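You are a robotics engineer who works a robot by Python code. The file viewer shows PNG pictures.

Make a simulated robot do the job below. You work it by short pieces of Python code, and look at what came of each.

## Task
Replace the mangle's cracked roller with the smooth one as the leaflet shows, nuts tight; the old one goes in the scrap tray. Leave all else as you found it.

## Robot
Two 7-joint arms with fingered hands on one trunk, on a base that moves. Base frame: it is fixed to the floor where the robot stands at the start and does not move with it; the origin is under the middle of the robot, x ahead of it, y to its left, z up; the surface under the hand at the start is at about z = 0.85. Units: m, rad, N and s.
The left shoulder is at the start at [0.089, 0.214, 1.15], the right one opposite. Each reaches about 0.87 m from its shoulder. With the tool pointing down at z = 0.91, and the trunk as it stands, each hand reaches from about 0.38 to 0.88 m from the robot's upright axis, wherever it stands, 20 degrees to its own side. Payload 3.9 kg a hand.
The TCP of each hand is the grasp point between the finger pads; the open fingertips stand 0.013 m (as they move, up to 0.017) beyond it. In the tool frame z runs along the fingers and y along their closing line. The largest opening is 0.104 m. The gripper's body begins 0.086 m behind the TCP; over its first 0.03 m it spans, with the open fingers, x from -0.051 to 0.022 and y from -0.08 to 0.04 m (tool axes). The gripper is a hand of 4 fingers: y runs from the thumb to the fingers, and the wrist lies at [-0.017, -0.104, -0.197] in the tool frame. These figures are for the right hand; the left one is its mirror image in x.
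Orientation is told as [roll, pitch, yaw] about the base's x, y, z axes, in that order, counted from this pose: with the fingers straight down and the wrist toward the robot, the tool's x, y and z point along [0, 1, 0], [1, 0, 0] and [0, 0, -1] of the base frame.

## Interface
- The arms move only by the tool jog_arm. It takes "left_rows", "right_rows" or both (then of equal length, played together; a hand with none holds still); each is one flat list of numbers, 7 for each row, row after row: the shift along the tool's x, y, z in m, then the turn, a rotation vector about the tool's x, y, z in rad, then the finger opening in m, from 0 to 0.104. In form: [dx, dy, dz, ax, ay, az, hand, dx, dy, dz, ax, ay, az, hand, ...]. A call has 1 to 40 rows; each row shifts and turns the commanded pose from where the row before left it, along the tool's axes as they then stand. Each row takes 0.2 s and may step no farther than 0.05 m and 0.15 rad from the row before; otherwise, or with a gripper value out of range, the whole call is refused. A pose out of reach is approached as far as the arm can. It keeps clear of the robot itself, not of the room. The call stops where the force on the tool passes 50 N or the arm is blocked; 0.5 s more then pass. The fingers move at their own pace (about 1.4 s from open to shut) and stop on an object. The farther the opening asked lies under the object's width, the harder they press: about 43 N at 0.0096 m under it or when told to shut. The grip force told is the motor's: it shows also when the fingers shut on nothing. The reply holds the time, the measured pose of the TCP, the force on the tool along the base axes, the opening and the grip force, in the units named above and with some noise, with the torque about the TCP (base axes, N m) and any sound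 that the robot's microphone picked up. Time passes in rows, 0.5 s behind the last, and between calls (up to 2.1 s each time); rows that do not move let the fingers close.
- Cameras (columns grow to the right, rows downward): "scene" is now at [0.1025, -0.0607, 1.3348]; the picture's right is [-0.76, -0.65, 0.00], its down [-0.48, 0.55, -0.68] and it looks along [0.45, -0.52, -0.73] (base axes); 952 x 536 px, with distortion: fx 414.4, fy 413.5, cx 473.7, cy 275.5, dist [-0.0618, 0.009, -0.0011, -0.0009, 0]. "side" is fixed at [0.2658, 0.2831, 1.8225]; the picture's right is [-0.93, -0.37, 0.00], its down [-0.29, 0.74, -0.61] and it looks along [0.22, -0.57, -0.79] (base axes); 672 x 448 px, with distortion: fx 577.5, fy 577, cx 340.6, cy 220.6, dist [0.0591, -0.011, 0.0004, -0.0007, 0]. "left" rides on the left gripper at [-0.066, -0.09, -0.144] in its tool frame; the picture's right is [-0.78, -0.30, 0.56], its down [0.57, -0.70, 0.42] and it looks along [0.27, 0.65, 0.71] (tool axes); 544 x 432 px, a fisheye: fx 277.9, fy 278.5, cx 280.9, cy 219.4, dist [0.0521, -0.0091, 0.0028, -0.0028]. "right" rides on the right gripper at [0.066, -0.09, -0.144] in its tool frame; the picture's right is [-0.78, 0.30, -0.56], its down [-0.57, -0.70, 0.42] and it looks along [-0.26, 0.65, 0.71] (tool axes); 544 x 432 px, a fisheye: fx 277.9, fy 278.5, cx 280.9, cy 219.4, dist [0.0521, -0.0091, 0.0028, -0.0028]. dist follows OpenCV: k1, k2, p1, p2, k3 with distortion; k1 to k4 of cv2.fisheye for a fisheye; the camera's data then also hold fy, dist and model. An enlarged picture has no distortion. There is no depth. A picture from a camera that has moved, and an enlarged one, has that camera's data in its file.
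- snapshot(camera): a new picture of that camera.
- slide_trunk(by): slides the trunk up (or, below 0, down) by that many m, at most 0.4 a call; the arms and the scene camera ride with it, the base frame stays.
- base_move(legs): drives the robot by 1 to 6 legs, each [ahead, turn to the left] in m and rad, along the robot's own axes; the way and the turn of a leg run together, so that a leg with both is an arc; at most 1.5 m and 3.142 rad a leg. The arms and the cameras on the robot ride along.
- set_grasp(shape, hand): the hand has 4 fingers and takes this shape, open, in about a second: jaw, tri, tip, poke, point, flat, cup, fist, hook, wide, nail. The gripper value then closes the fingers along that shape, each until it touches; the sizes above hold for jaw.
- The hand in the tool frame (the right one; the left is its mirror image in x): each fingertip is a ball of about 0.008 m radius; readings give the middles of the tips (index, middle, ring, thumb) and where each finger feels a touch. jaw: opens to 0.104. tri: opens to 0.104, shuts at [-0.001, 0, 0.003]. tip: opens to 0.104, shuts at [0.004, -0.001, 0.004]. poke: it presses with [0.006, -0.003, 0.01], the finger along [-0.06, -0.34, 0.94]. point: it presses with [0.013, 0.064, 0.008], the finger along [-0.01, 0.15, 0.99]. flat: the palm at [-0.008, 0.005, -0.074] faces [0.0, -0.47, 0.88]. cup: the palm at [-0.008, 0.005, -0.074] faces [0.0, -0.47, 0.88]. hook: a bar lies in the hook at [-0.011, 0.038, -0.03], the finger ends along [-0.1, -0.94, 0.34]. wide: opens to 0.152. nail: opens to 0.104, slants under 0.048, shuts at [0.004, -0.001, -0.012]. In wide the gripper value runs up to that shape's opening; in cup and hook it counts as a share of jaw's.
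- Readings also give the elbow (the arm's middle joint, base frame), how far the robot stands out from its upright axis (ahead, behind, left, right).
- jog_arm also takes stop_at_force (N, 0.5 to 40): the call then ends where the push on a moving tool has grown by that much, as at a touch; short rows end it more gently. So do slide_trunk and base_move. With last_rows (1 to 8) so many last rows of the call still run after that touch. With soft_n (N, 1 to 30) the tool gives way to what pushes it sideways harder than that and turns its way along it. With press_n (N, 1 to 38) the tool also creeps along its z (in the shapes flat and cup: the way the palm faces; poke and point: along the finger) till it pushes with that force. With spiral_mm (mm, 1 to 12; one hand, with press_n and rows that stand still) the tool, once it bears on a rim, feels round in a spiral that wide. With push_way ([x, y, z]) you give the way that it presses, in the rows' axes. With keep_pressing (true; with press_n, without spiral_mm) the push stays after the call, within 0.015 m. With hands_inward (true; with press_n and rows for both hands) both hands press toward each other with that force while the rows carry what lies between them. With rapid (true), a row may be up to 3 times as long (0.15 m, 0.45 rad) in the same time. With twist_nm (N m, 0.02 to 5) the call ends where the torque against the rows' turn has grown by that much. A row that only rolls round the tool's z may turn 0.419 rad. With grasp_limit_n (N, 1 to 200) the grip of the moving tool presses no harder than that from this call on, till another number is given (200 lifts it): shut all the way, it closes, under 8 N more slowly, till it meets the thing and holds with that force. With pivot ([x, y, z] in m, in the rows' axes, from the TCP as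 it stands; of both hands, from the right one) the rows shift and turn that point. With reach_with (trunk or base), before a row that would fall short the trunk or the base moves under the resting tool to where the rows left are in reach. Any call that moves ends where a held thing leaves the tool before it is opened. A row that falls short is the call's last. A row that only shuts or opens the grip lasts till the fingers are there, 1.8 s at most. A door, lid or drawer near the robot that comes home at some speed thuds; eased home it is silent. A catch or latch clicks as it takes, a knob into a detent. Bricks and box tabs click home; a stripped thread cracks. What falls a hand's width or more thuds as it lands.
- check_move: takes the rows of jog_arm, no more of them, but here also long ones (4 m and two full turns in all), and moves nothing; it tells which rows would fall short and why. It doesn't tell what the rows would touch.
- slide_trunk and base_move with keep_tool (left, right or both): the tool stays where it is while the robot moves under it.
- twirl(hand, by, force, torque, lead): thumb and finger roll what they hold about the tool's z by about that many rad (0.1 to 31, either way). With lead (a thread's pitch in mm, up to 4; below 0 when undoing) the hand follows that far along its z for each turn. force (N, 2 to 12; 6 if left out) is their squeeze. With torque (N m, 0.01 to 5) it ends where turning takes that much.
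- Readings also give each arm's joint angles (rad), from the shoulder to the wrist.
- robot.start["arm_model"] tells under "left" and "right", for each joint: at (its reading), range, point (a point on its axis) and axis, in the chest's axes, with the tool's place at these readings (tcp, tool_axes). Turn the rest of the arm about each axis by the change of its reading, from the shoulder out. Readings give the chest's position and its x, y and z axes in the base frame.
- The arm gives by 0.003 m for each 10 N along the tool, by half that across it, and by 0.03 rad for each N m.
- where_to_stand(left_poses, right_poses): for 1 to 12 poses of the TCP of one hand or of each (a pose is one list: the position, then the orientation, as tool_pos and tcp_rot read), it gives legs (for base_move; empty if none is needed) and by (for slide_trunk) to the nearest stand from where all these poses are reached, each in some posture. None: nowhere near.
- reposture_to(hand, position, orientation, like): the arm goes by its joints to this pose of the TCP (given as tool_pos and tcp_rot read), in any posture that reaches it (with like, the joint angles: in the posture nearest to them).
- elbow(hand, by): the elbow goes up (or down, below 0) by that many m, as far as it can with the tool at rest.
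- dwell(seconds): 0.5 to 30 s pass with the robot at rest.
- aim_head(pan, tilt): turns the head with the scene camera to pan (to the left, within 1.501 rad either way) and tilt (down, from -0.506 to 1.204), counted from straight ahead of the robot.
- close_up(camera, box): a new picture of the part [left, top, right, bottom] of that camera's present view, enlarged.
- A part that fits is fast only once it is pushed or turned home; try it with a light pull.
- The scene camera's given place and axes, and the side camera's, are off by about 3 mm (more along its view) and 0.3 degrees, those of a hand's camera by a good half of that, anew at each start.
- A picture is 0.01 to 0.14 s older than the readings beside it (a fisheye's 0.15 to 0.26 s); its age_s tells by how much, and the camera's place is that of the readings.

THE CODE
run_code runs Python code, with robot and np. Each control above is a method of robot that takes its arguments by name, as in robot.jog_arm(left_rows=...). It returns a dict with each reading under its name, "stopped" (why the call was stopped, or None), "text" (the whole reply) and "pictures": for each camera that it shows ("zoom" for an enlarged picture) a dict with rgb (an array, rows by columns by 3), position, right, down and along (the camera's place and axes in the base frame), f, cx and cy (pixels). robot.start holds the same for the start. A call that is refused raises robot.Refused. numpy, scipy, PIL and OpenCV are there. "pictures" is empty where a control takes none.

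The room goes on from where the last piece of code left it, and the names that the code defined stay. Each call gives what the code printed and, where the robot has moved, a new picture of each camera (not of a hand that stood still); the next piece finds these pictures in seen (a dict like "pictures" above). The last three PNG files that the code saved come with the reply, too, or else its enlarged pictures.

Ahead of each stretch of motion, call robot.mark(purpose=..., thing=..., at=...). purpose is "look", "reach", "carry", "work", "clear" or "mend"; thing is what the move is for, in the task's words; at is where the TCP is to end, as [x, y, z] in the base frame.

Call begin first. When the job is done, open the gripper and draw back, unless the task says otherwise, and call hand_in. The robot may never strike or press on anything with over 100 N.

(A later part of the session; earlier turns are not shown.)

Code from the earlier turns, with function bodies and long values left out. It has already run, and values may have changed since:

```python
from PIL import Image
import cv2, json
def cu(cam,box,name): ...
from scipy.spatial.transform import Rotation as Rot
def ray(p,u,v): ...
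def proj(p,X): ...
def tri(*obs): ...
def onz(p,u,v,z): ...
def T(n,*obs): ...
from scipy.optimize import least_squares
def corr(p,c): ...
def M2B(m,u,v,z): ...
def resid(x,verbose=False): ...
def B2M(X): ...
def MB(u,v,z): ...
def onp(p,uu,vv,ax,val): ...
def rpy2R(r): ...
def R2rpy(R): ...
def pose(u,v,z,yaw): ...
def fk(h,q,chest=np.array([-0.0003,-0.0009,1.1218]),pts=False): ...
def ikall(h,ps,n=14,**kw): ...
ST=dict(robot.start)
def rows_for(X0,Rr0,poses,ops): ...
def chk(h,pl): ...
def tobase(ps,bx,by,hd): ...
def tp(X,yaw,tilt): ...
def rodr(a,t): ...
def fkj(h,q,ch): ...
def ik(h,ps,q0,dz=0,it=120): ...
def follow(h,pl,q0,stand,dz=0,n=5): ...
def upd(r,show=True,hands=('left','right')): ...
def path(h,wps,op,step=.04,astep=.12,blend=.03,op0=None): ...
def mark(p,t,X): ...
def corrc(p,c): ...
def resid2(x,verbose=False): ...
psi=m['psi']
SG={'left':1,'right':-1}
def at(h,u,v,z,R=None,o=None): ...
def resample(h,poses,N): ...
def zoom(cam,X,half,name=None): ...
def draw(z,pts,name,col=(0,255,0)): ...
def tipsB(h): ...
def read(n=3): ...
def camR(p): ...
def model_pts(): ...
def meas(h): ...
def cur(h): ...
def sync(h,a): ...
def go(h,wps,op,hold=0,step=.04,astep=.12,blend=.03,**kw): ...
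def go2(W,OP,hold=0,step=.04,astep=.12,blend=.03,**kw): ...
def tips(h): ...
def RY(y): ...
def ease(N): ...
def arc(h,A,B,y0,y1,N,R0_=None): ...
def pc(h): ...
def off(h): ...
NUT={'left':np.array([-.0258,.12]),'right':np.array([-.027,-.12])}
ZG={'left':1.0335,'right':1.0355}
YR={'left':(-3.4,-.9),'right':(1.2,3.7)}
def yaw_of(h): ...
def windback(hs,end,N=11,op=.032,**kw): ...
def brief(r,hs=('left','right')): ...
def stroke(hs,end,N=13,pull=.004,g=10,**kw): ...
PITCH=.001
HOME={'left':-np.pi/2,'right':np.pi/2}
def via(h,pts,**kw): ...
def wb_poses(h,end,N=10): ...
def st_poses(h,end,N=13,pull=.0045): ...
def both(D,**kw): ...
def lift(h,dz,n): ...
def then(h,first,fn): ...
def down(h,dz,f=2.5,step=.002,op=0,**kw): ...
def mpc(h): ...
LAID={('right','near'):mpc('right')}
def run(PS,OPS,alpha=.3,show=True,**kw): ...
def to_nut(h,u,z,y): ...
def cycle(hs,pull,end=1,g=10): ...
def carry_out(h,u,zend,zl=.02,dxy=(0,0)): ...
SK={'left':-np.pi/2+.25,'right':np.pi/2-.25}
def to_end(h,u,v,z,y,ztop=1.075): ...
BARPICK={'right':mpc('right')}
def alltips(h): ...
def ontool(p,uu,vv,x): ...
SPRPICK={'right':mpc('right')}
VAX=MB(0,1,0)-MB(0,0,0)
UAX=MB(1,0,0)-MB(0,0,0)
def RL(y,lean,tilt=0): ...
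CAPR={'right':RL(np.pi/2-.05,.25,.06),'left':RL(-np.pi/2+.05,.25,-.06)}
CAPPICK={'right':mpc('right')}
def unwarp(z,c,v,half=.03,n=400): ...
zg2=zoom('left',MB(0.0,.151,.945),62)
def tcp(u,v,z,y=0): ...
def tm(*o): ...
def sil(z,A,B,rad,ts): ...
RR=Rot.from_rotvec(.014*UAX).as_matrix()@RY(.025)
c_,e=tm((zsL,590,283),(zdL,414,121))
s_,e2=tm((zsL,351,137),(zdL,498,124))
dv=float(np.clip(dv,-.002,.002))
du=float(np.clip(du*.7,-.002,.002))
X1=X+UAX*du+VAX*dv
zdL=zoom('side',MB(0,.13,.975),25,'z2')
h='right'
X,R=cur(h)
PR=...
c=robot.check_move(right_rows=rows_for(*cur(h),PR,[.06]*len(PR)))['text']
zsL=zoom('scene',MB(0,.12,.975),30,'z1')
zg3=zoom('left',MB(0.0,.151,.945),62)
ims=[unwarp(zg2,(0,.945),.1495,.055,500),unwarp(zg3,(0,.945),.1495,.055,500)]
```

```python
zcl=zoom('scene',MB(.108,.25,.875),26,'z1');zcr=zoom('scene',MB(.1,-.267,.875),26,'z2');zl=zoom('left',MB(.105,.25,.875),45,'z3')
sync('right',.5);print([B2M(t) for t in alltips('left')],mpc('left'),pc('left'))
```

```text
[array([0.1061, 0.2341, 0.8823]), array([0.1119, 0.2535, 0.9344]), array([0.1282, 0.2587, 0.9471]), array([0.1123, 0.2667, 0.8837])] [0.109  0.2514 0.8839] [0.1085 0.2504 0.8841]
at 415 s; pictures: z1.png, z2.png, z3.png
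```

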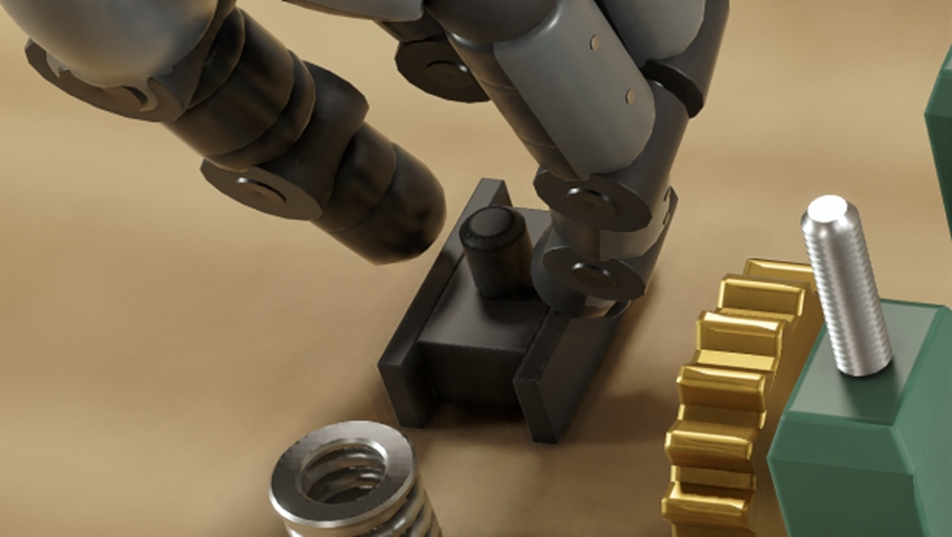

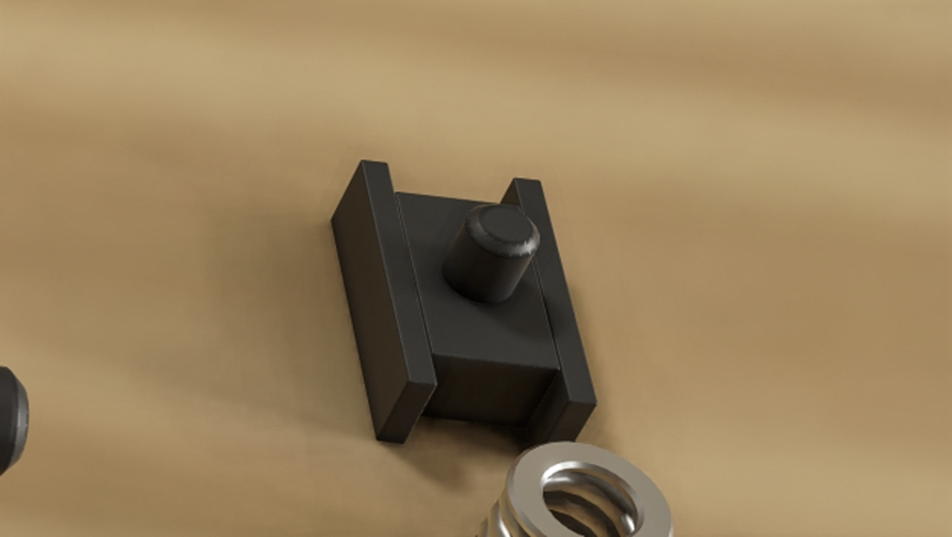

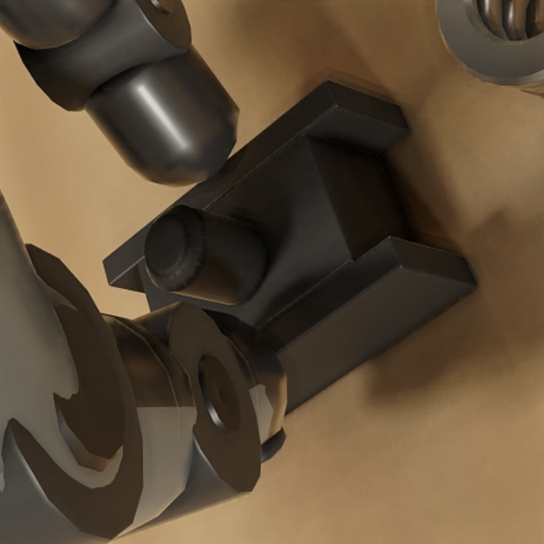

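```python
RM=Rot.from_euler('z',psi).as_matrix()
def fitpose(obs,x0,prior=(.004,.15)):
    x0=np.array(x0,float)
    def f(x):
        R=Rot.from_rotvec(x[3:]).as_matrix();r=[]
        for z,p,uv in obs:
            X=MB(*(x[:3]+R@np.array(p)));o,d=ray(z,*uv);r+=list(np.cross(d,X-o)/.0003)
        return np.r_[r,(x[:3]-x0[:3])/np.array(prior[0]),(x[3:]-x0[3:])/np.array(prior[1])]
    s=least_squares(f,x0,loss='soft_l1');return s.x,float(np.sqrt(np.mean(s.fun[:-6]**2))*.3)
CU,CW,CT=.0208,.0125,-.0136
cl,e=fitpose([(zcl,(-CU,CW,0),(378,364)),(zcl,(-CU,CW,CT),(401,425)),(zcl,(-CU,-CW,0),(540,381)),(zcl,(-CU,-CW,CT),(557,443)),(zcl,(CU,CW,0),(482,178)),(zcl,(0,0,.013),(490,221))],[.108,.25,.8716,0,0,0],((.01,.01,.0003),(.005,.005,.3)));print(cl,e)
cl2,e=fitpose([(zl,(-CU,-CW,0),(329,80)),(zl,(-CU,CW,0),(403,265)),(zl,(-CU,CW,CT),(477,285)),(zl,(CU,-CW,0),(103,261)),(zl,(0,0,.013),(168,243))],[.108,.25,.8716,0,0,0],((.01,.01,.0003),(.005,.005,.3)));print(cl2,e)
cr,e=fitpose([(zcr,(CU,CW,0),(361,160)),(zcr,(CU,CW,CT),(331,218)),(zcr,(-CU,CW,0),(409,381)),(zcr,(-CU,CW,CT),(376,440)),(zcr,(-CU,-CW,0),(596,404)),(zcr,(CU,-CW,0),(541,181)),(zcr,(0,0,.013),(505,223))],[.1,-.267,.8716,0,0,0],((.01,.01,.0003),(.005,.005,.3)));print(cr,e)
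```

```text
[0.1113 0.2483 0.8716 0.0023 0.     0.0048] 0.18623891895460737
[ 0.1111  0.2456  0.8717 -0.0009 -0.0025 -0.0027] 0.20386501212059438
[ 0.1015 -0.2675  0.8716 -0.0001 -0.0017 -0.0131] 0.14598601843491277
at 415 s; pictures: none, as the robot has not moved
```

```python
mark('reach','bearing caps',at('right',.1008,-.2671,.8815,R=CAPR['right'])[0])
h='right'
PR=path(h,[at(h,.1008,-.2671,.9,R=CAPR[h])],0,step=.018)[0]
r=run({h:PR},{h:[.019]*len(PR)},alpha=.6)
W={'right':[at('right',.1008,-.2671,.8815,R=CAPR['right'])],'left':[at('left',.1108,.248,.8822,R=CAPR['left'])]}
r=go2(W,{'right':.019,'left':.016},step=.005,alpha=.3)
for h in SG: print(h,tips(h))
zcl=zoom('scene',MB(.108,.25,.875),26,'z1');zcr=zoom('scene',MB(.1,-.267,.875),26,'z2');zr=zoom('right',MB(.1,-.267,.875),45,'z3')
```

```text
right err mm [-0.6 -0.5  0.5]
t 417.2 stopped: None
  right pc [ 0.1002 -0.2676  0.9004] rpy [-0.251  -0.074   1.5236] F [-0.1, 1.5, 0.3] T [0.0, 0.0, 0.0] w 0.0209 g 0.1
right err mm [ 0.6  0.6 -0. ]
left err mm [-0.4  0.6  1.3]
t 418.6 stopped: None
  right pc [ 0.1014 -0.2664  0.8815] rpy [-0.248  -0.075   1.5236] F [-0.8, 0.5, 0.6] T [-0.03, -0.02, -0.01] w 0.0193 g 0.0
  left pc [0.1103 0.2486 0.8835] rpy [ 0.235  -0.018  -1.5064] F [0.7, -0.9, -1.1] T [0.04, 0.03, -0.01] w 0.0174 g 0.1
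left [[0.1074 0.2313 0.8819]
 [0.1136 0.2639 0.8833]]
right [[ 0.0993 -0.2491  0.8807]
 [ 0.1053 -0.2851  0.882 ]]
at 419 s; pictures: scene, right, side, z1.png, z2.png, z3.png
```

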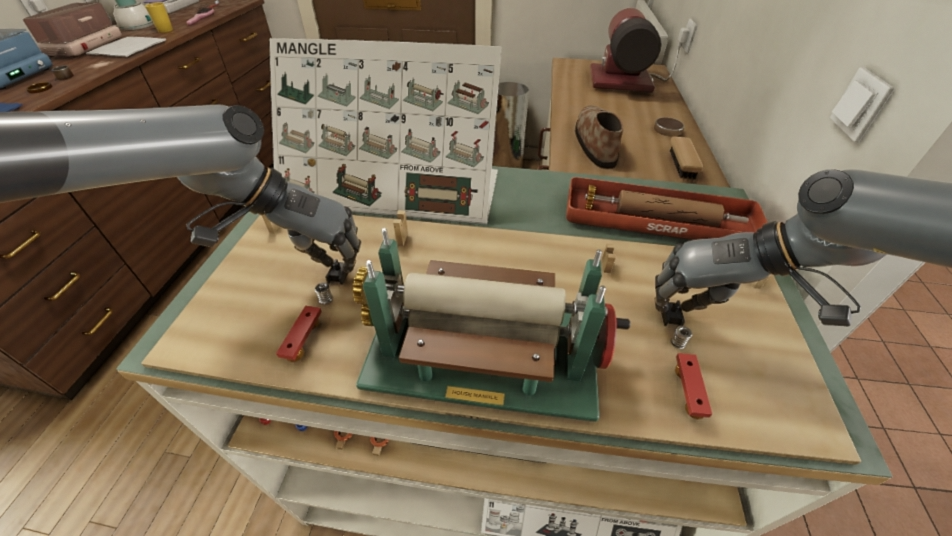

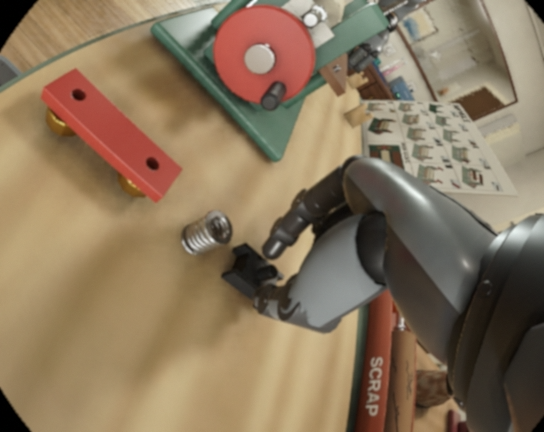

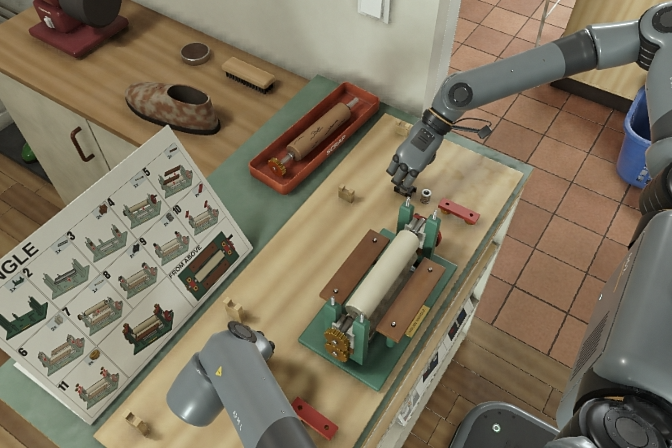

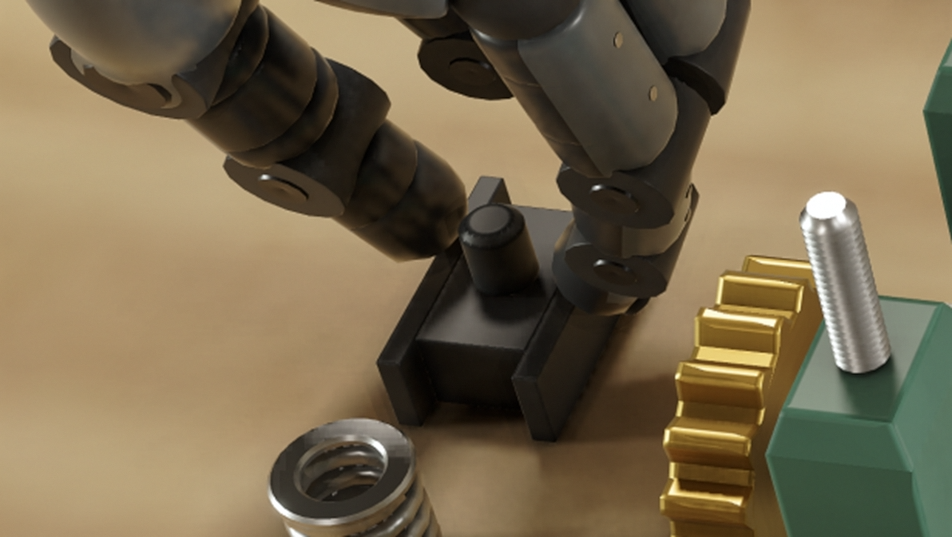

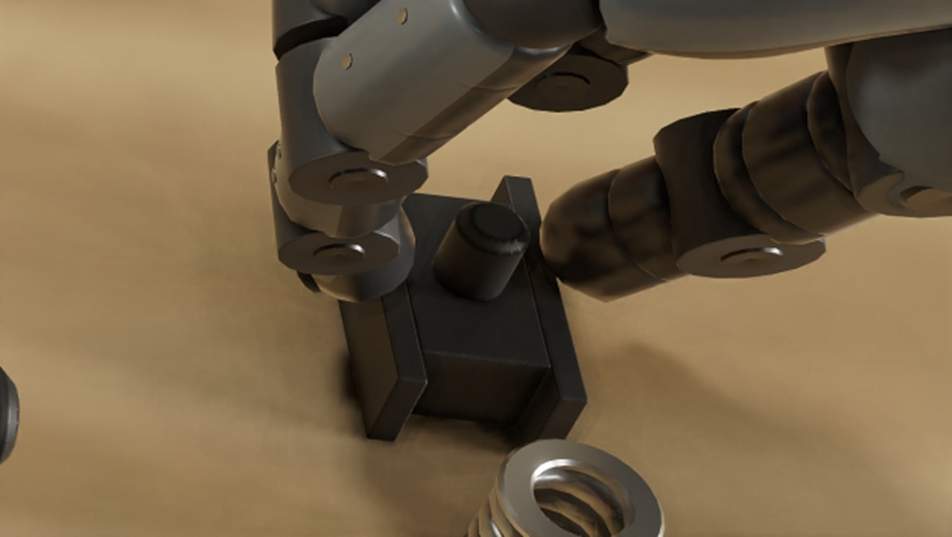

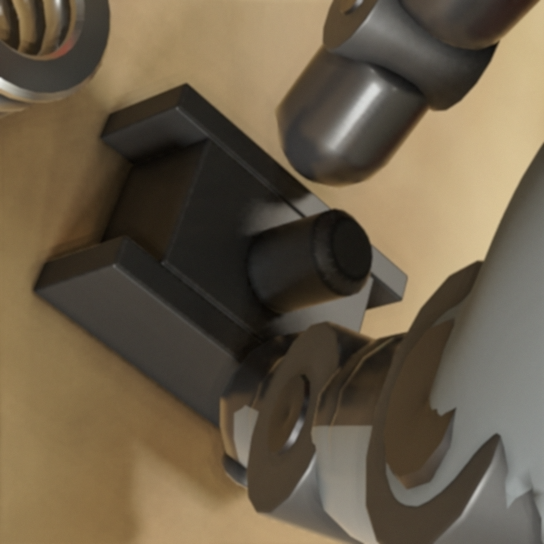

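```python
XL,RLf=cur('left');XR,RRt=cur('right')
pl=(XL+[0,0,-.001],RLf);pr=(XR-UAX*.0005,RRt)
r=run({'left':[pl,pl],'right':[pr,pr]},{'left':[.016,0],'right':[.019,0]},grasp_limit_n=9,alpha=0)
for h in SG: print(h,tips(h),r.get(h+'_touch'))
mark('carry','bearing caps',at('right',0,-.12,.9957,R=CAPR['right'])[0])
r=run({h:lift(h,.02,4) for h in SG},{h:[0]*4 for h in SG},alpha=.3)
for h in SG: print(h,tips(h),r.get(h+'_touch'))
zcl=zoom('scene',MB(.108,.25,.89),26,'z1');zcr=zoom('scene',MB(.1,-.267,.89),26,'z2')
```

```text
left err mm [ 0.5 -0.9  0.2]
right err mm [ 1.3 -0.2  0.6]
t 419.9 stopped: None
  left pc [0.1112 0.2473 0.8818] rpy [ 0.237  -0.018  -1.5064] F [-1.0, 0.1, 2.5] T [-0.01, 0.0, 0.03] w 0.0095 g 8.5
  right pc [ 0.1017 -0.2671  0.8821] rpy [-0.241  -0.076   1.5236] F [-0.2, -0.2, 3.7] T [0.03, 0.03, -0.02] w 0.003 g 8.5
left [[0.1082 0.2365 0.8795]
 [0.114  0.2581 0.8836]] [[-0.0077, 0.0077, 0.0102], None, None, [-0.001, -0.0092, 0.0063]]
right [[ 0.0999 -0.256   0.8799]
 [ 0.1064 -0.2784  0.8819]] [[0.0083, 0.007, 0.0101], None, None, [0.0019, -0.008, 0.0051]]
left err mm [ 1.2 -1.7 -0. ]
right err mm [-0.3  0.4 -0.8]
t 421.3 stopped: None
  left pc [0.1118 0.2465 0.9016] rpy [ 0.235  -0.018  -1.5064] F [-0.1, 0.3, -0.6] T [-0.01, 0.0, 0.02] w 0.0094 g 3.8
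  right pc [ 0.1002 -0.2665  0.9007] rpy [-0.238  -0.074   1.5236] F [0.2, -0.5, 0.0] T [0.0, 0.0, 0.04] w 0.0011 g 3.9
left [[0.1083 0.2337 0.8995]
 [0.1149 0.2564 0.9031]] [[-0.0066, 0.0086, 0.0092], None, None, [-0.0022, -0.0074, 0.0047]]
right [[ 0.098  -0.2565  0.8987]
 [ 0.1057 -0.2764  0.9013]] [[0.0051, 0.005, 0.0053], None, None, [0.0017, -0.006, 0.0042]]
at 421 s; pictures: scene, right, left, side, z1.png, z2.png
```

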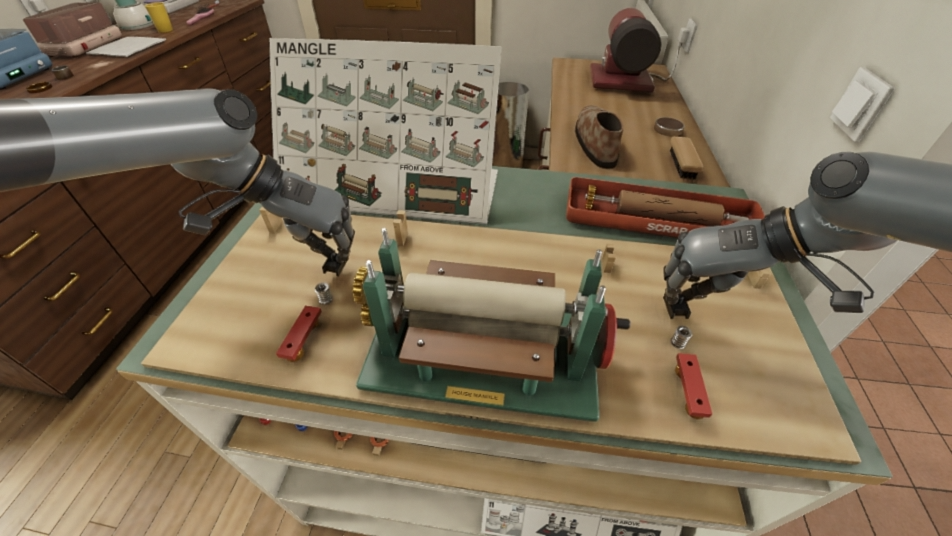

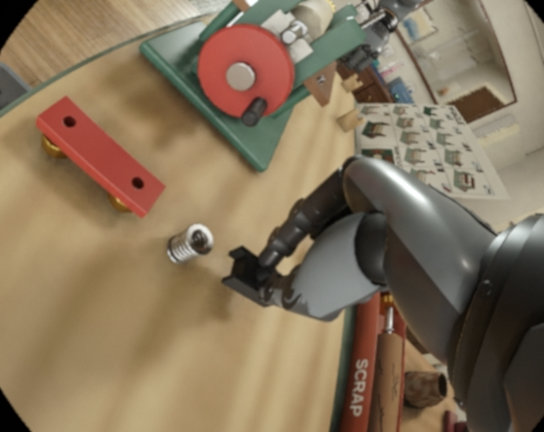

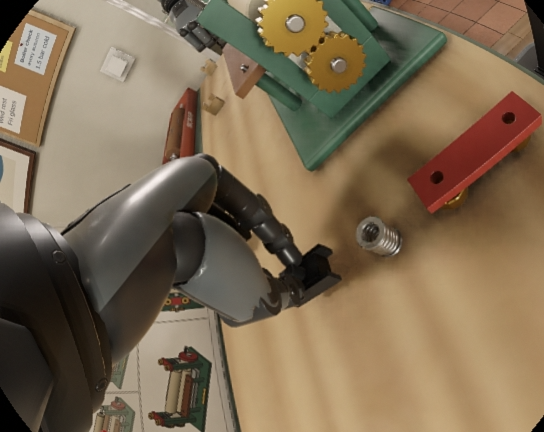

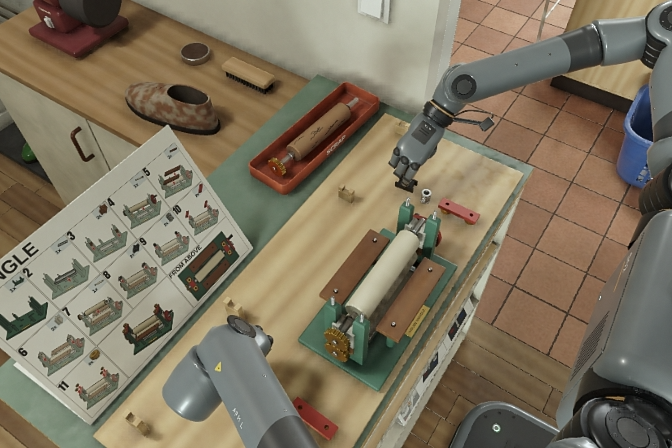

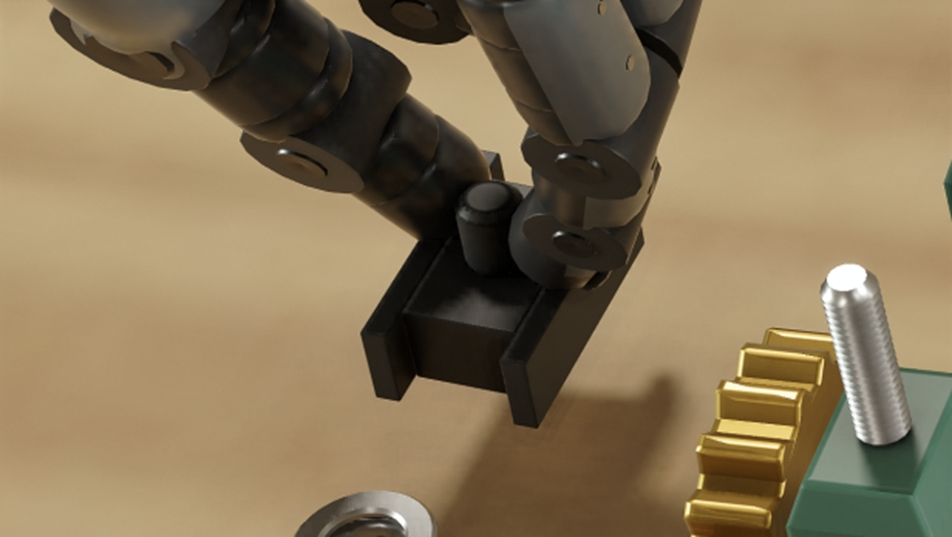

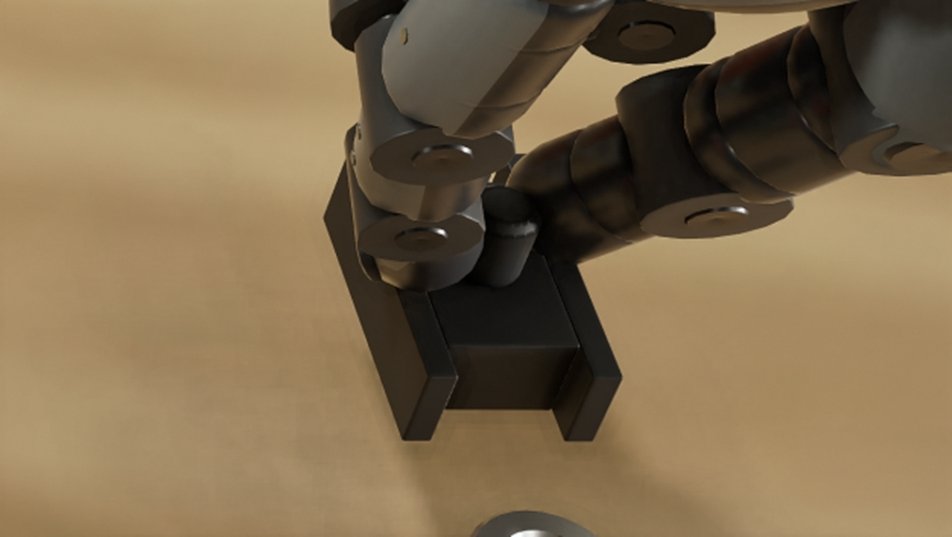

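```python
W={h:[at(h,pc(h)[0]-.01,pc(h)[1]-SG[h]*.005,.98,R=CAPR[h]),at(h,.03,SG[h]*.19,1.075,R=CAPR[h]),at(h,0,SG[h]*.12,1.078,R=CAPR[h]),at(h,0,SG[h]*.12,1.064,R=CAPR[h])] for h in SG}
r=go2(W,{h:0 for h in SG},step=.024,hold=2,alpha=.6)
for h in SG: print(h,tips(h),r.get(h+'_touch'))
zcl=zoom('scene',MB(0,.12,1.045),32,'z1');zcr=zoom('scene',MB(0,-.12,1.045),32,'z2')
zl=zoom('left',MB(0,.12,1.045),45);zr=zoom('right',MB(0,-.12,1.045),45)
Image.fromarray(np.hstack([zl['rgb'],zr['rgb']])).save('z3.png')
```

```text
left err mm [-0.9 -3.3 -0.1]
right err mm [1.4 0.6 0.4]
t 425.0 stopped: None
  left pc [-0.0009  0.1167  1.0639] rpy [ 0.241  -0.016  -1.5024] F [0.17, -0.43, -0.35] T [-0.01, -0.02, -0.02] w 0.0083 g 3.7
  right pc [ 0.0014 -0.1194  1.0644] rpy [-0.243  -0.072   1.5236] F [-0.19, -0.01, -0.46] T [0.02, 0.0, 0.01] w 0.001 g 3.8
left [[-0.0043  0.1039  1.0618]
 [ 0.0033  0.1266  1.066 ]] [[-0.0061, 0.0053, 0.0069], None, None, [-0.002, -0.0075, 0.0035]]
right [[-0.0008 -0.1094  1.0624]
 [ 0.0069 -0.1292  1.0651]] [[0.0059, 0.0038, 0.0056], None, None, [0.0006, -0.0061, 0.0046]]
at 425 s; pictures: scene, right, left, side, z1.png, z2.png, z3.png
```

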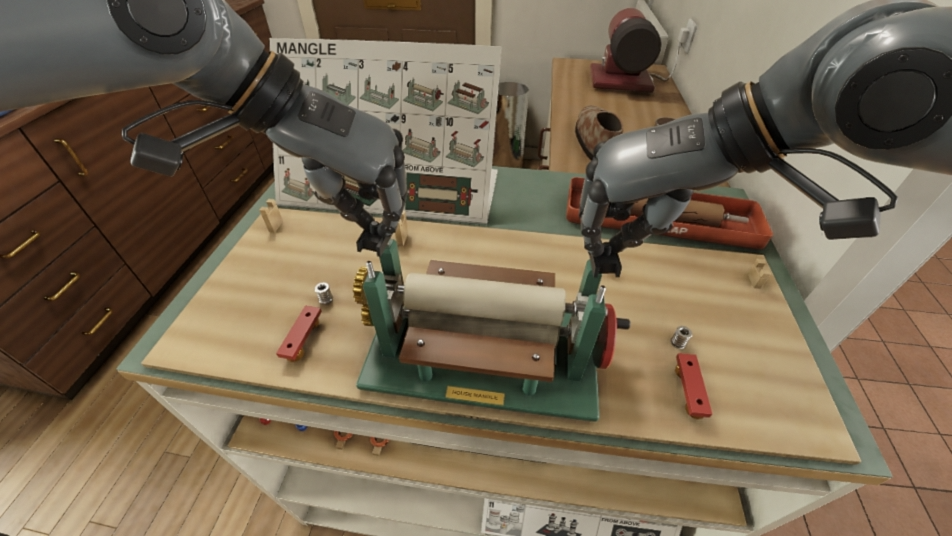

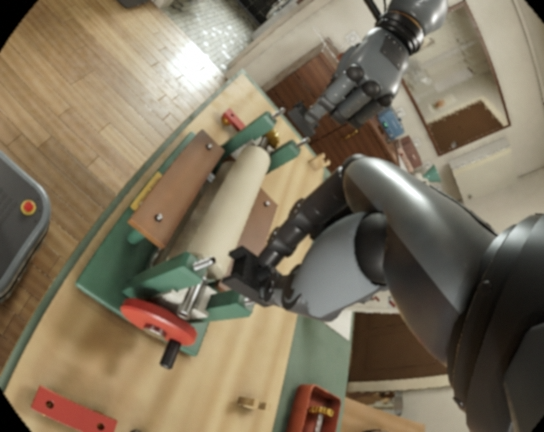

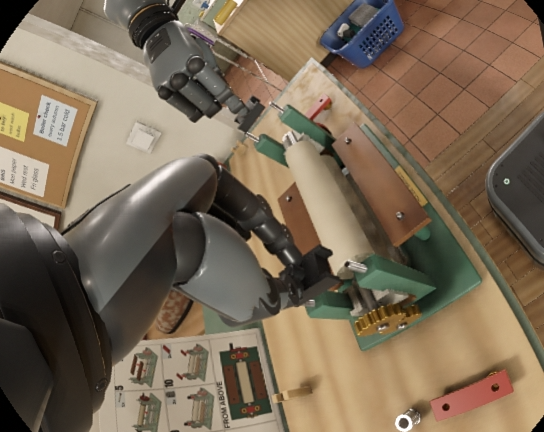

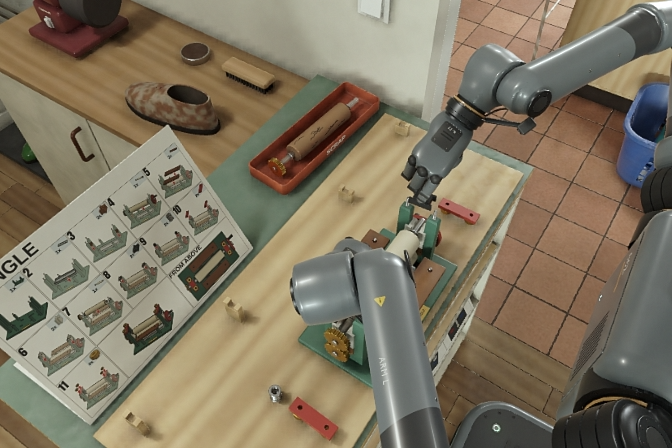

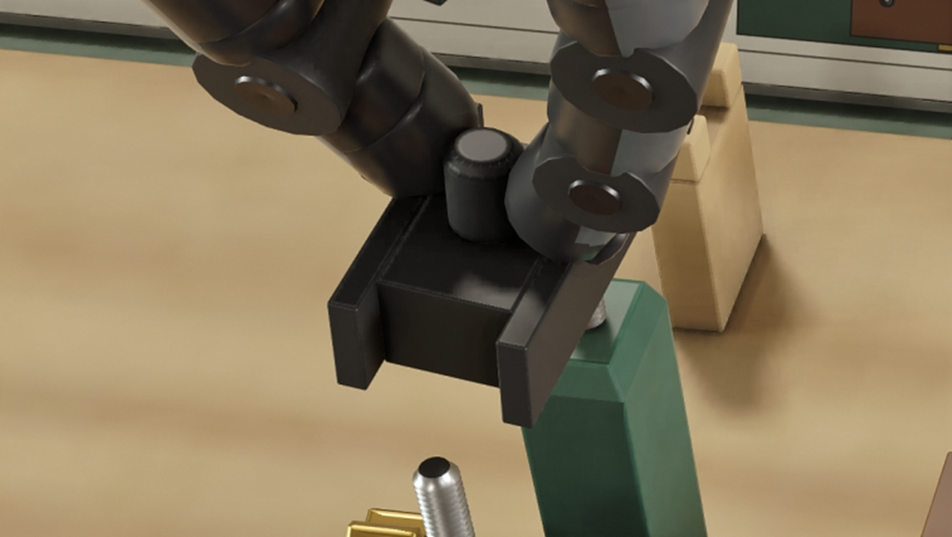

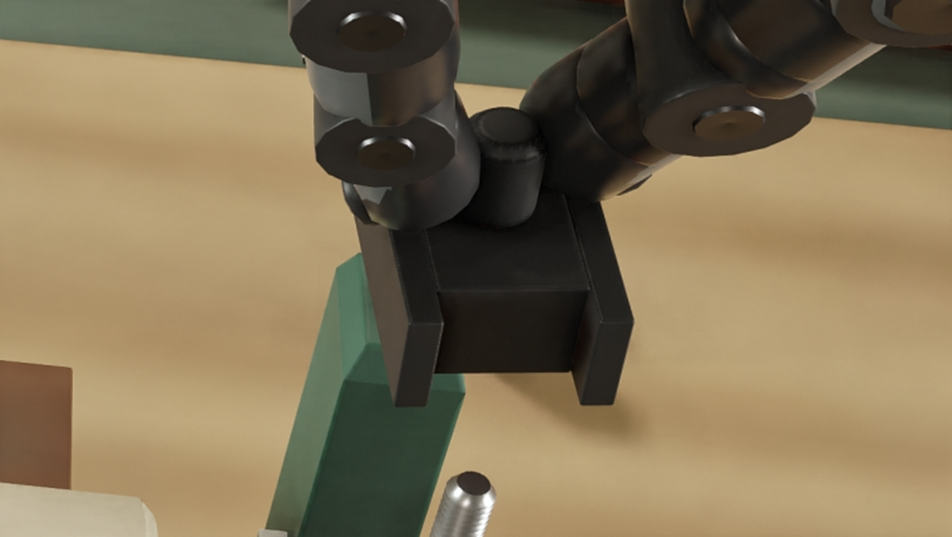

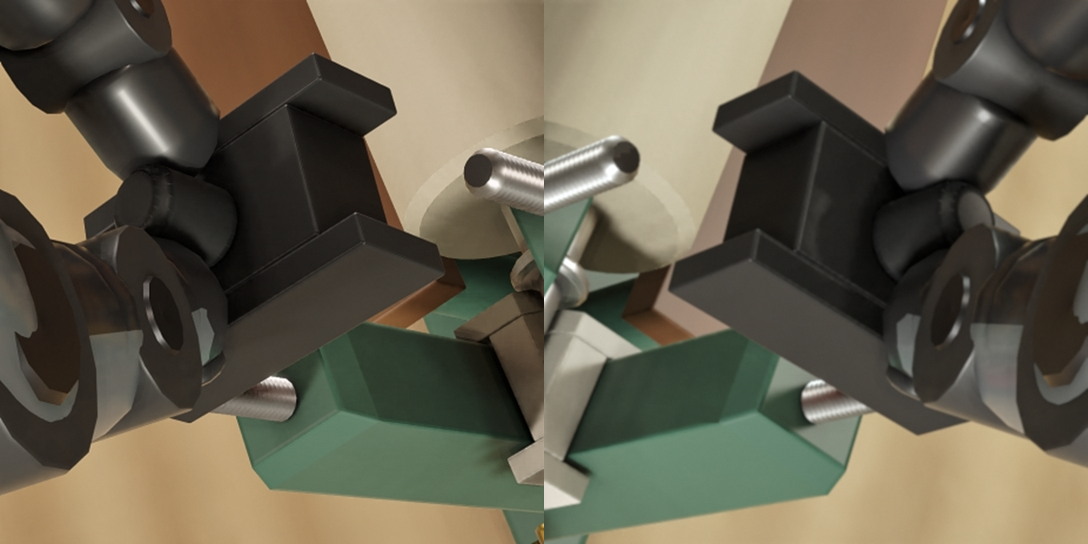

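```python
def refd(z,uv,M):
    d=np.array(uv,float)-proj(z,MB(*M))[0];q=dict(z);q['cx']=z['cx']+d[0];q['cy']=z['cy']+d[1];print('  ref shift px',np.round(d,1));return q
SZ=1.0358
a=refd(zcl,(433,467),(-.027,.12,SZ));b=refd(zl,(478,170),(-.027,.12,SZ))
cl,e=fitpose([(a,(-CU,CW,0),(328,303)),(a,(-CU,CW,CT),(338,383)),(a,(-CU,-CW,0),(527,348)),(a,(-CU,-CW,CT),(531,427)),(a,(0,0,.013),(482,145)),(a,(CU,.0093,0),(481,104)),
 (b,(-CU,-CW,0),(315,53)),(b,(-CU,-CW,CT),(391,89)),(b,(-CU,CW,0),(364,246)),(b,(-CU,CW,CT),(444,271)),(b,(CU,-CW,0),(84,215)),(b,(CU,CW,CT),(188,422)),(b,(0,0,.013),(132,199))],[0,.117,1.054,0,0,0]);print(cl,e)
a=refd(zcr,(474,484),(-.027,-.12,SZ));b=refd(zr,(81,157),(-.027,-.12,SZ))
cr,e=fitpose([(a,(-CU,CW,0),(410,323)),(a,(-CU,CW,CT),(395,405)),(a,(-CU,-CW,0),(634,321)),(a,(-CU,-CW,CT),(613,404)),(a,(0,0,.013),(507,126)),
 (b,(-CU,CW,0),(253,70)),(b,(-CU,CW,CT),(175,106)),(b,(-CU,-CW,0),(210,261)),(b,(-CU,-CW,CT),(125,287)),(b,(CU,-CW,CT),(373,434)),(b,(0,0,.013),(431,212))],[0,-.119,1.054,0,0,0]);print(cr,e)
```

```text
ref shift px [ 2.1 -2.6]
  ref shift px [ 1.1 10.4]
[-0.0022  0.117   1.0561  0.1052 -0.0069 -0.0664] 0.19228600324255793
  ref shift px [-0.7 -1. ]
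  ref shift px [9.1 3.1]
[ 0.0008 -0.1194  1.0553 -0.0716  0.0266  0.0989] 0.25297024864750545
at 425 s; pictures: none, as the robot has not moved
```

```python
print(CAPR,CU,CW,CT,SK,HOME,LAID,BARPICK,SPRPICK,CAPPICK,NUT,ZG,PITCH,YR)
print(cl,cr)
for h in SG: print(h,pc(h),mpc(h),yaw_of(h))
```

```text
{'right': array([[-0.9325,  0.2565,  0.2541],
       [ 0.2665,  0.9638,  0.0049],
       [-0.2437,  0.0722, -0.9672]]), 'left': array([[ 0.962 , -0.1431,  0.2324],
       [-0.1351, -0.9896, -0.0499],
       [ 0.2371,  0.0166, -0.9713]])} 0.0208 0.0125 -0.0136 {'left': -1.3207963267948966, 'right': 1.3207963267948966} {'left': -1.5707963267948966, 'right': 1.5707963267948966} {('right', 'near'): array([-0.0543, -0.2667,  0.8702]), ('left', 'near'): array([-0.0485,  0.2504,  0.8699]), ('right', 'far'): array([ 0.0007, -0.2629,  0.8696]), ('right', 'bar'): array([-0.0254, -0.267 ,  0.8787]), ('right', 'spring'): array([ 0.0521, -0.2678,  0.8802]), ('right', 'cap'): array([ 0.0993, -0.2675,  0.8823]), ('left', 'far'): array([0.0057, 0.2501, 0.8698]), ('left', 'bar'): array([-0.0221,  0.251 ,  0.8808]), ('left', 'spring'): array([0.058 , 0.2497, 0.8793]), ('left', 'cap'): array([0.1073, 0.251 , 0.8856])} {'right': array([ 0.0015, -0.1193,  1.0168]), 'left': array([-0.0008,  0.1218,  1.0177])} {'right': array([ 0.0011, -0.1199,  1.0059]), 'left': array([0.0005, 0.1212, 1.0063])} {'right': array([-0.001 , -0.1186,  0.9957]), 'left': array([-0.0009,  0.1209,  0.9967])} {'left': array([0.027 , 0.1215]), 'right': array([ 0.027 , -0.1203])} {'left': np.float64(1.0378763404563063), 'right': np.float64(1.0383770837087078)} 0.001 {'left': (-3.4, -0.9), 'right': (1.2, 3.7)}
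[-0.0022  0.117   1.0561  0.1052 -0.0069 -0.0664] [ 0.0008 -0.1194  1.0553 -0.0716  0.0266  0.0989]
left [-0.0006  0.118   1.0639] [-0.0009  0.1167  1.0639] -1.5025805889006176
right [ 0.0008 -0.1196  1.0642] [ 0.0014 -0.1194  1.0644] 1.523027944167319
at 425 s; pictures: none, as the robot has not moved
```

```python
z1=zoom('scene',MB(0,.12,1.03),45,'z1');z2=zoom('scene',MB(0,-.12,1.03),45,'z2');z3=zoom('side',MB(0,0,1.0),110,'z3')
```

```text
at 425 s; pictures: z1.png, z2.png, z3.png
```

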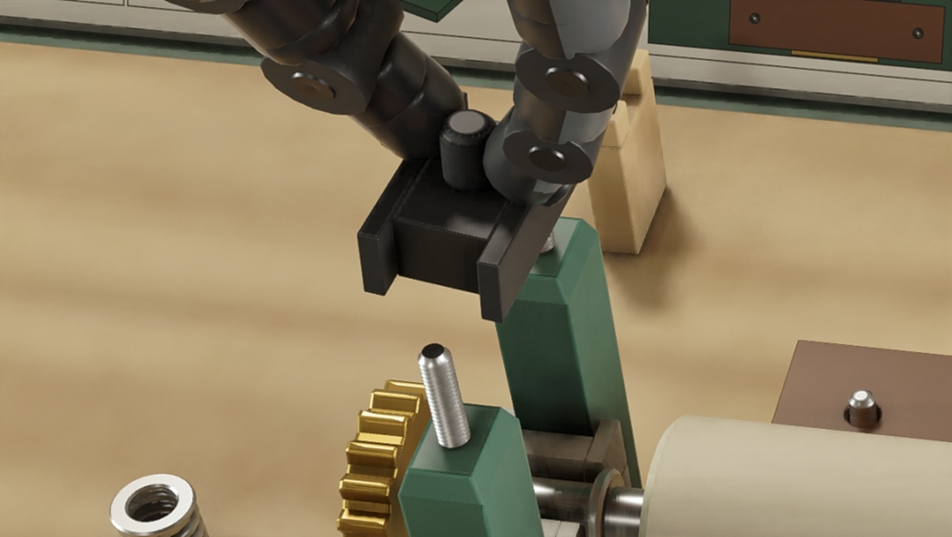

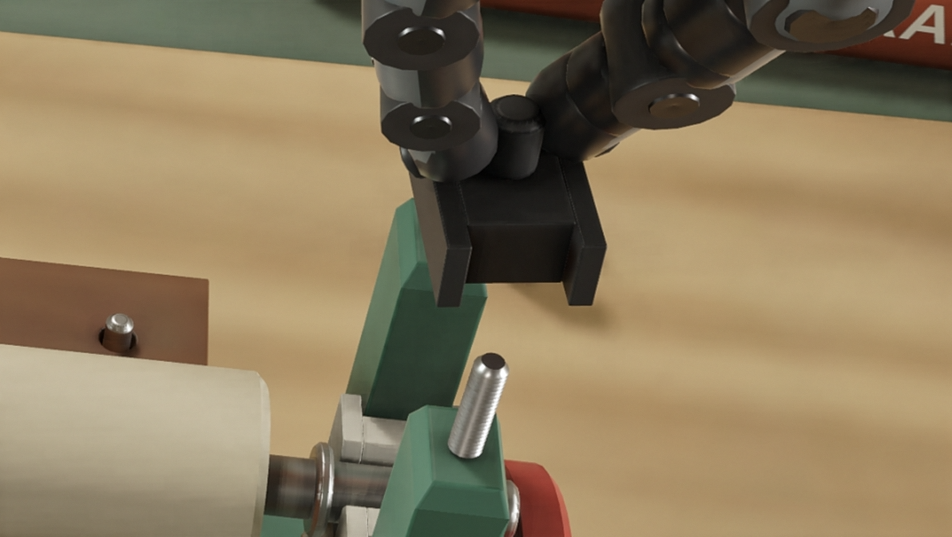

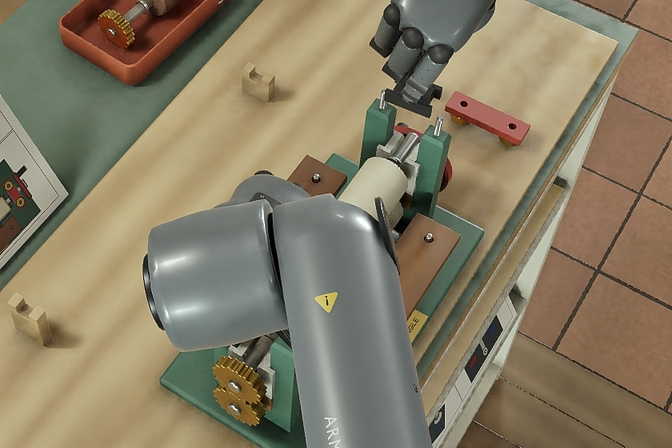

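```python
CAPIN={}
for h,c in (('left',cl),('right',cr)):
    X,R=meas(h);Rc=RM@Rot.from_rotvec(c[3:]).as_matrix();Xc=MB(*c[:3])
    CAPIN[h]=(R.T@(Xc-X),R.T@Rc)
def cap_pose(h,u,v,z,rv=(0,0,0)):
    p,Rr=CAPIN[h];R=RM@Rot.from_rotvec(rv).as_matrix()@Rr.T
    return (MB(u,v,z)-R@p,R)
for h in SG:
    X,R=cap_pose(h,0,SG[h]*.12,.986)
    print(h,'pinch',B2M(X+R@off(h)),'rpy',R2rpy(R)-[0,0,psi],'toolz',RM.T@R[:,2])
    for t in ST[h+'_fingertips']: print('   ',B2M(X+R@np.array(t)))
    print(ST[h+'_gripper_width'],ST[h+'_grasp_force'])
```

```text
left pinch [0.0013 0.1206 0.9938] rpy [ 0.2234 -0.12   -1.4348] toolz [ 0.2353 -0.0856 -0.9681]
    [-0.0012  0.1075  0.9931]
    [0.0021 0.1285 1.0518]
    [0.0183 0.1349 1.0632]
    [0.0049 0.1309 0.9948]
0.0083 3.7
right pinch [ 0.0003 -0.1207  0.9951] rpy [-0.2627 -0.1458  1.4268] toolz [ 0.2772  0.1016 -0.9554]
    [-0.0008 -0.1104  0.9937]
    [-0.0004 -0.1315  1.0528]
    [ 0.0139 -0.137   1.0651]
    [ 0.0048 -0.131   0.9952]
0.001 3.8
at 425 s; pictures: none, as the robot has not moved
```

```python
mark('carry','black caps',cap_pose('left',0,.12,.986)[0])
D={}
for h in SG:
    s=SG[h]
    P=path(h,[cap_pose(h,0,s*.12,1.0535),cap_pose(h,0,s*.12,1.031)],0,step=.006,astep=.04,blend=.003)[0]
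    D[h]=(P+[P[-1]],0)
r=both(D,stop_at_force=3,alpha=0)
for h in SG:
    X,R=meas(h);p,Rr=CAPIN[h];print(h,B2M(X+R@p),Rot.from_matrix(RM.T@R@Rr).as_rotvec())
z1=zoom('scene',MB(0,.12,1.02),40,'z1');z2=zoom('scene',MB(0,-.12,1.02),40,'z2')
```

```text
left err mm [ 1.7  1.7 -1.7]
right err mm [ 0.  -0.   0.5]
t 427.4 stopped: None
  left pc [0.0031 0.1223 1.037 ] rpy [ 0.229  -0.116  -1.4354] F [0.7, -0.1, -0.8] T [-0.01, -0.01, 0.03] w 0.0083 g 3.6
  right pc [ 0.0003 -0.1207  1.0405] rpy [-0.265  -0.141   1.4256] F [0.3, 0.2, -0.9] T [0.0, 0.0, 0.0] w 0.0021 g 4.1
left [0.0017 0.1217 1.0292] [ 0.0047 -0.005   0.    ]
right [ 0.     -0.1201  1.0315] [-0.0051 -0.0015 -0.0016]
at 427 s; pictures: scene, right, left, side, z1.png, z2.png
```

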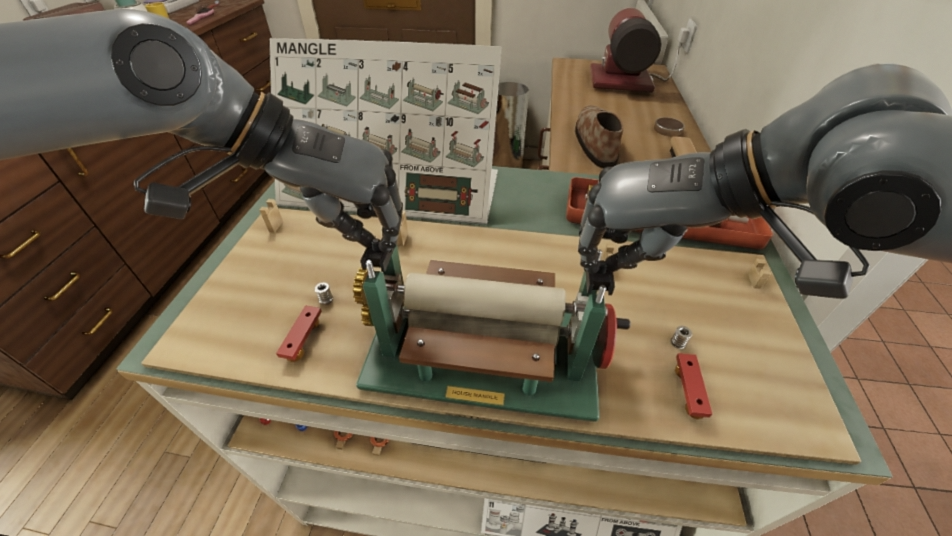

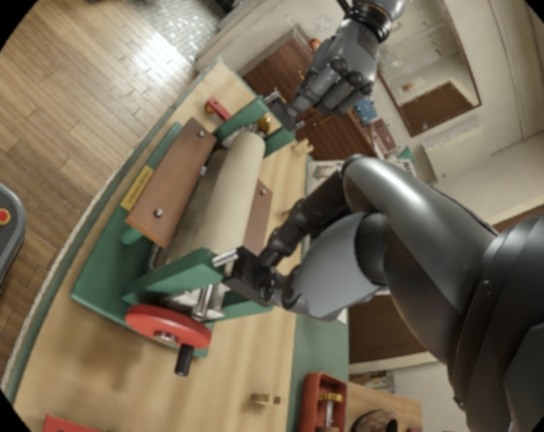

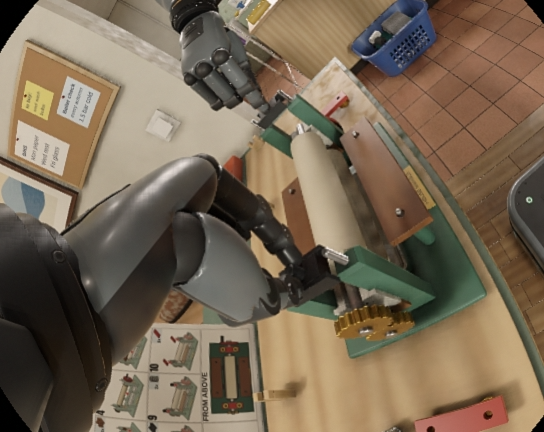

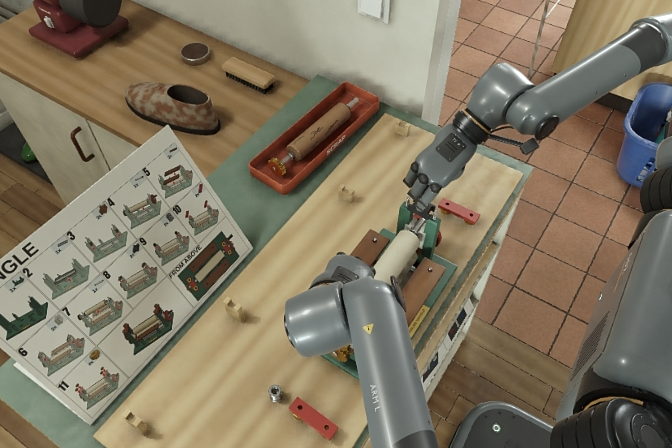

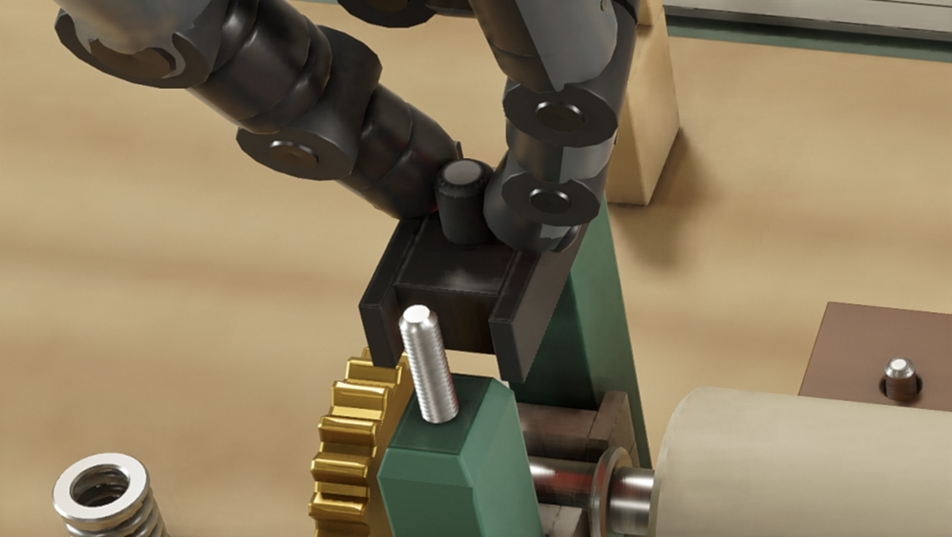

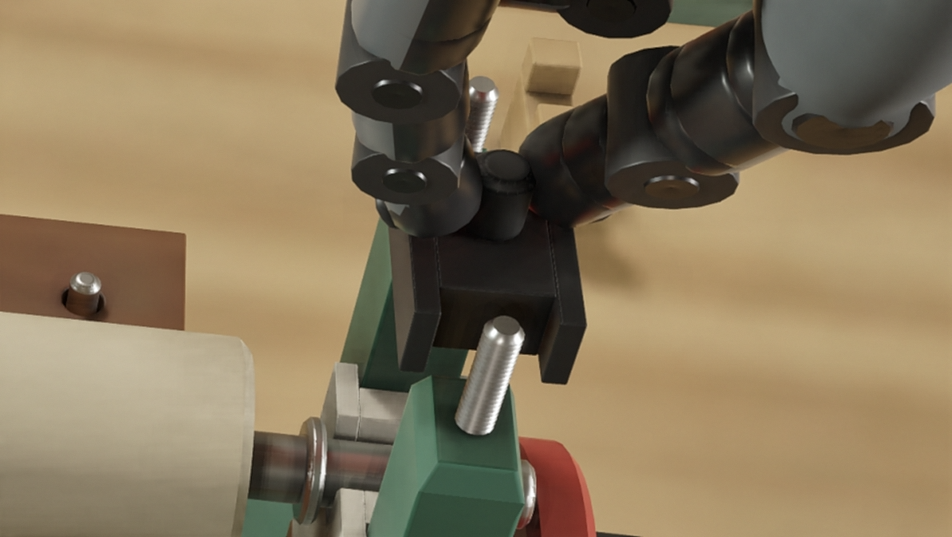

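```python
def cap_pts(h):
    X,R=meas(h);p,Rr=CAPIN[h];Xc=X+R@p;Rc=R@Rr
    return [Xc+Rc@np.array(q) for q in [(-CU,CW,0),(-CU,-CW,0),(-CU,CW,CT),(-CU,-CW,CT),(0,0,.013)]]
za=refd(z1,(417,313),(-.027,.12,SZ));zb=refd(z2,(505,326),(-.027,-.12,SZ))
draw(za,cap_pts('left'),'z1');draw(zb,cap_pts('right'),'z2')
xl,e=fitpose([(za,(-CU,CW,0),(360,306)),(za,(-CU,-CW,0),(511,324)),(za,(-CU,CW,CT),(373,366)),(za,(-CU,-CW,CT),(521,383)),(za,(0,0,.013),(464,173))],[.0017,.1217,1.0292,0,0,0],prior=(.0015,.1));print(xl,e)
xr,e=fitpose([(zb,(-CU,CW,0),(414,314)),(zb,(-CU,-CW,0),(586,324)),(zb,(-CU,CW,CT),(399,371)),(zb,(-CU,-CW,CT),(566,384)),(zb,(0,0,.013),(505,164))],[0,-.1201,1.0315,0,0,0],prior=(.0015,.1));print(xr,e)
```

```text
ref shift px [ 4.1 -2.6]
  ref shift px [-1.2 -1. ]
[0.0016 0.1213 1.0276 0.0324 0.009  0.0112] 0.1436103124931672
[-0.0001 -0.1203  1.0313 -0.0332 -0.0265  0.0178] 0.13849643738736514
at 427 s; pictures: z1.png, z2.png
```

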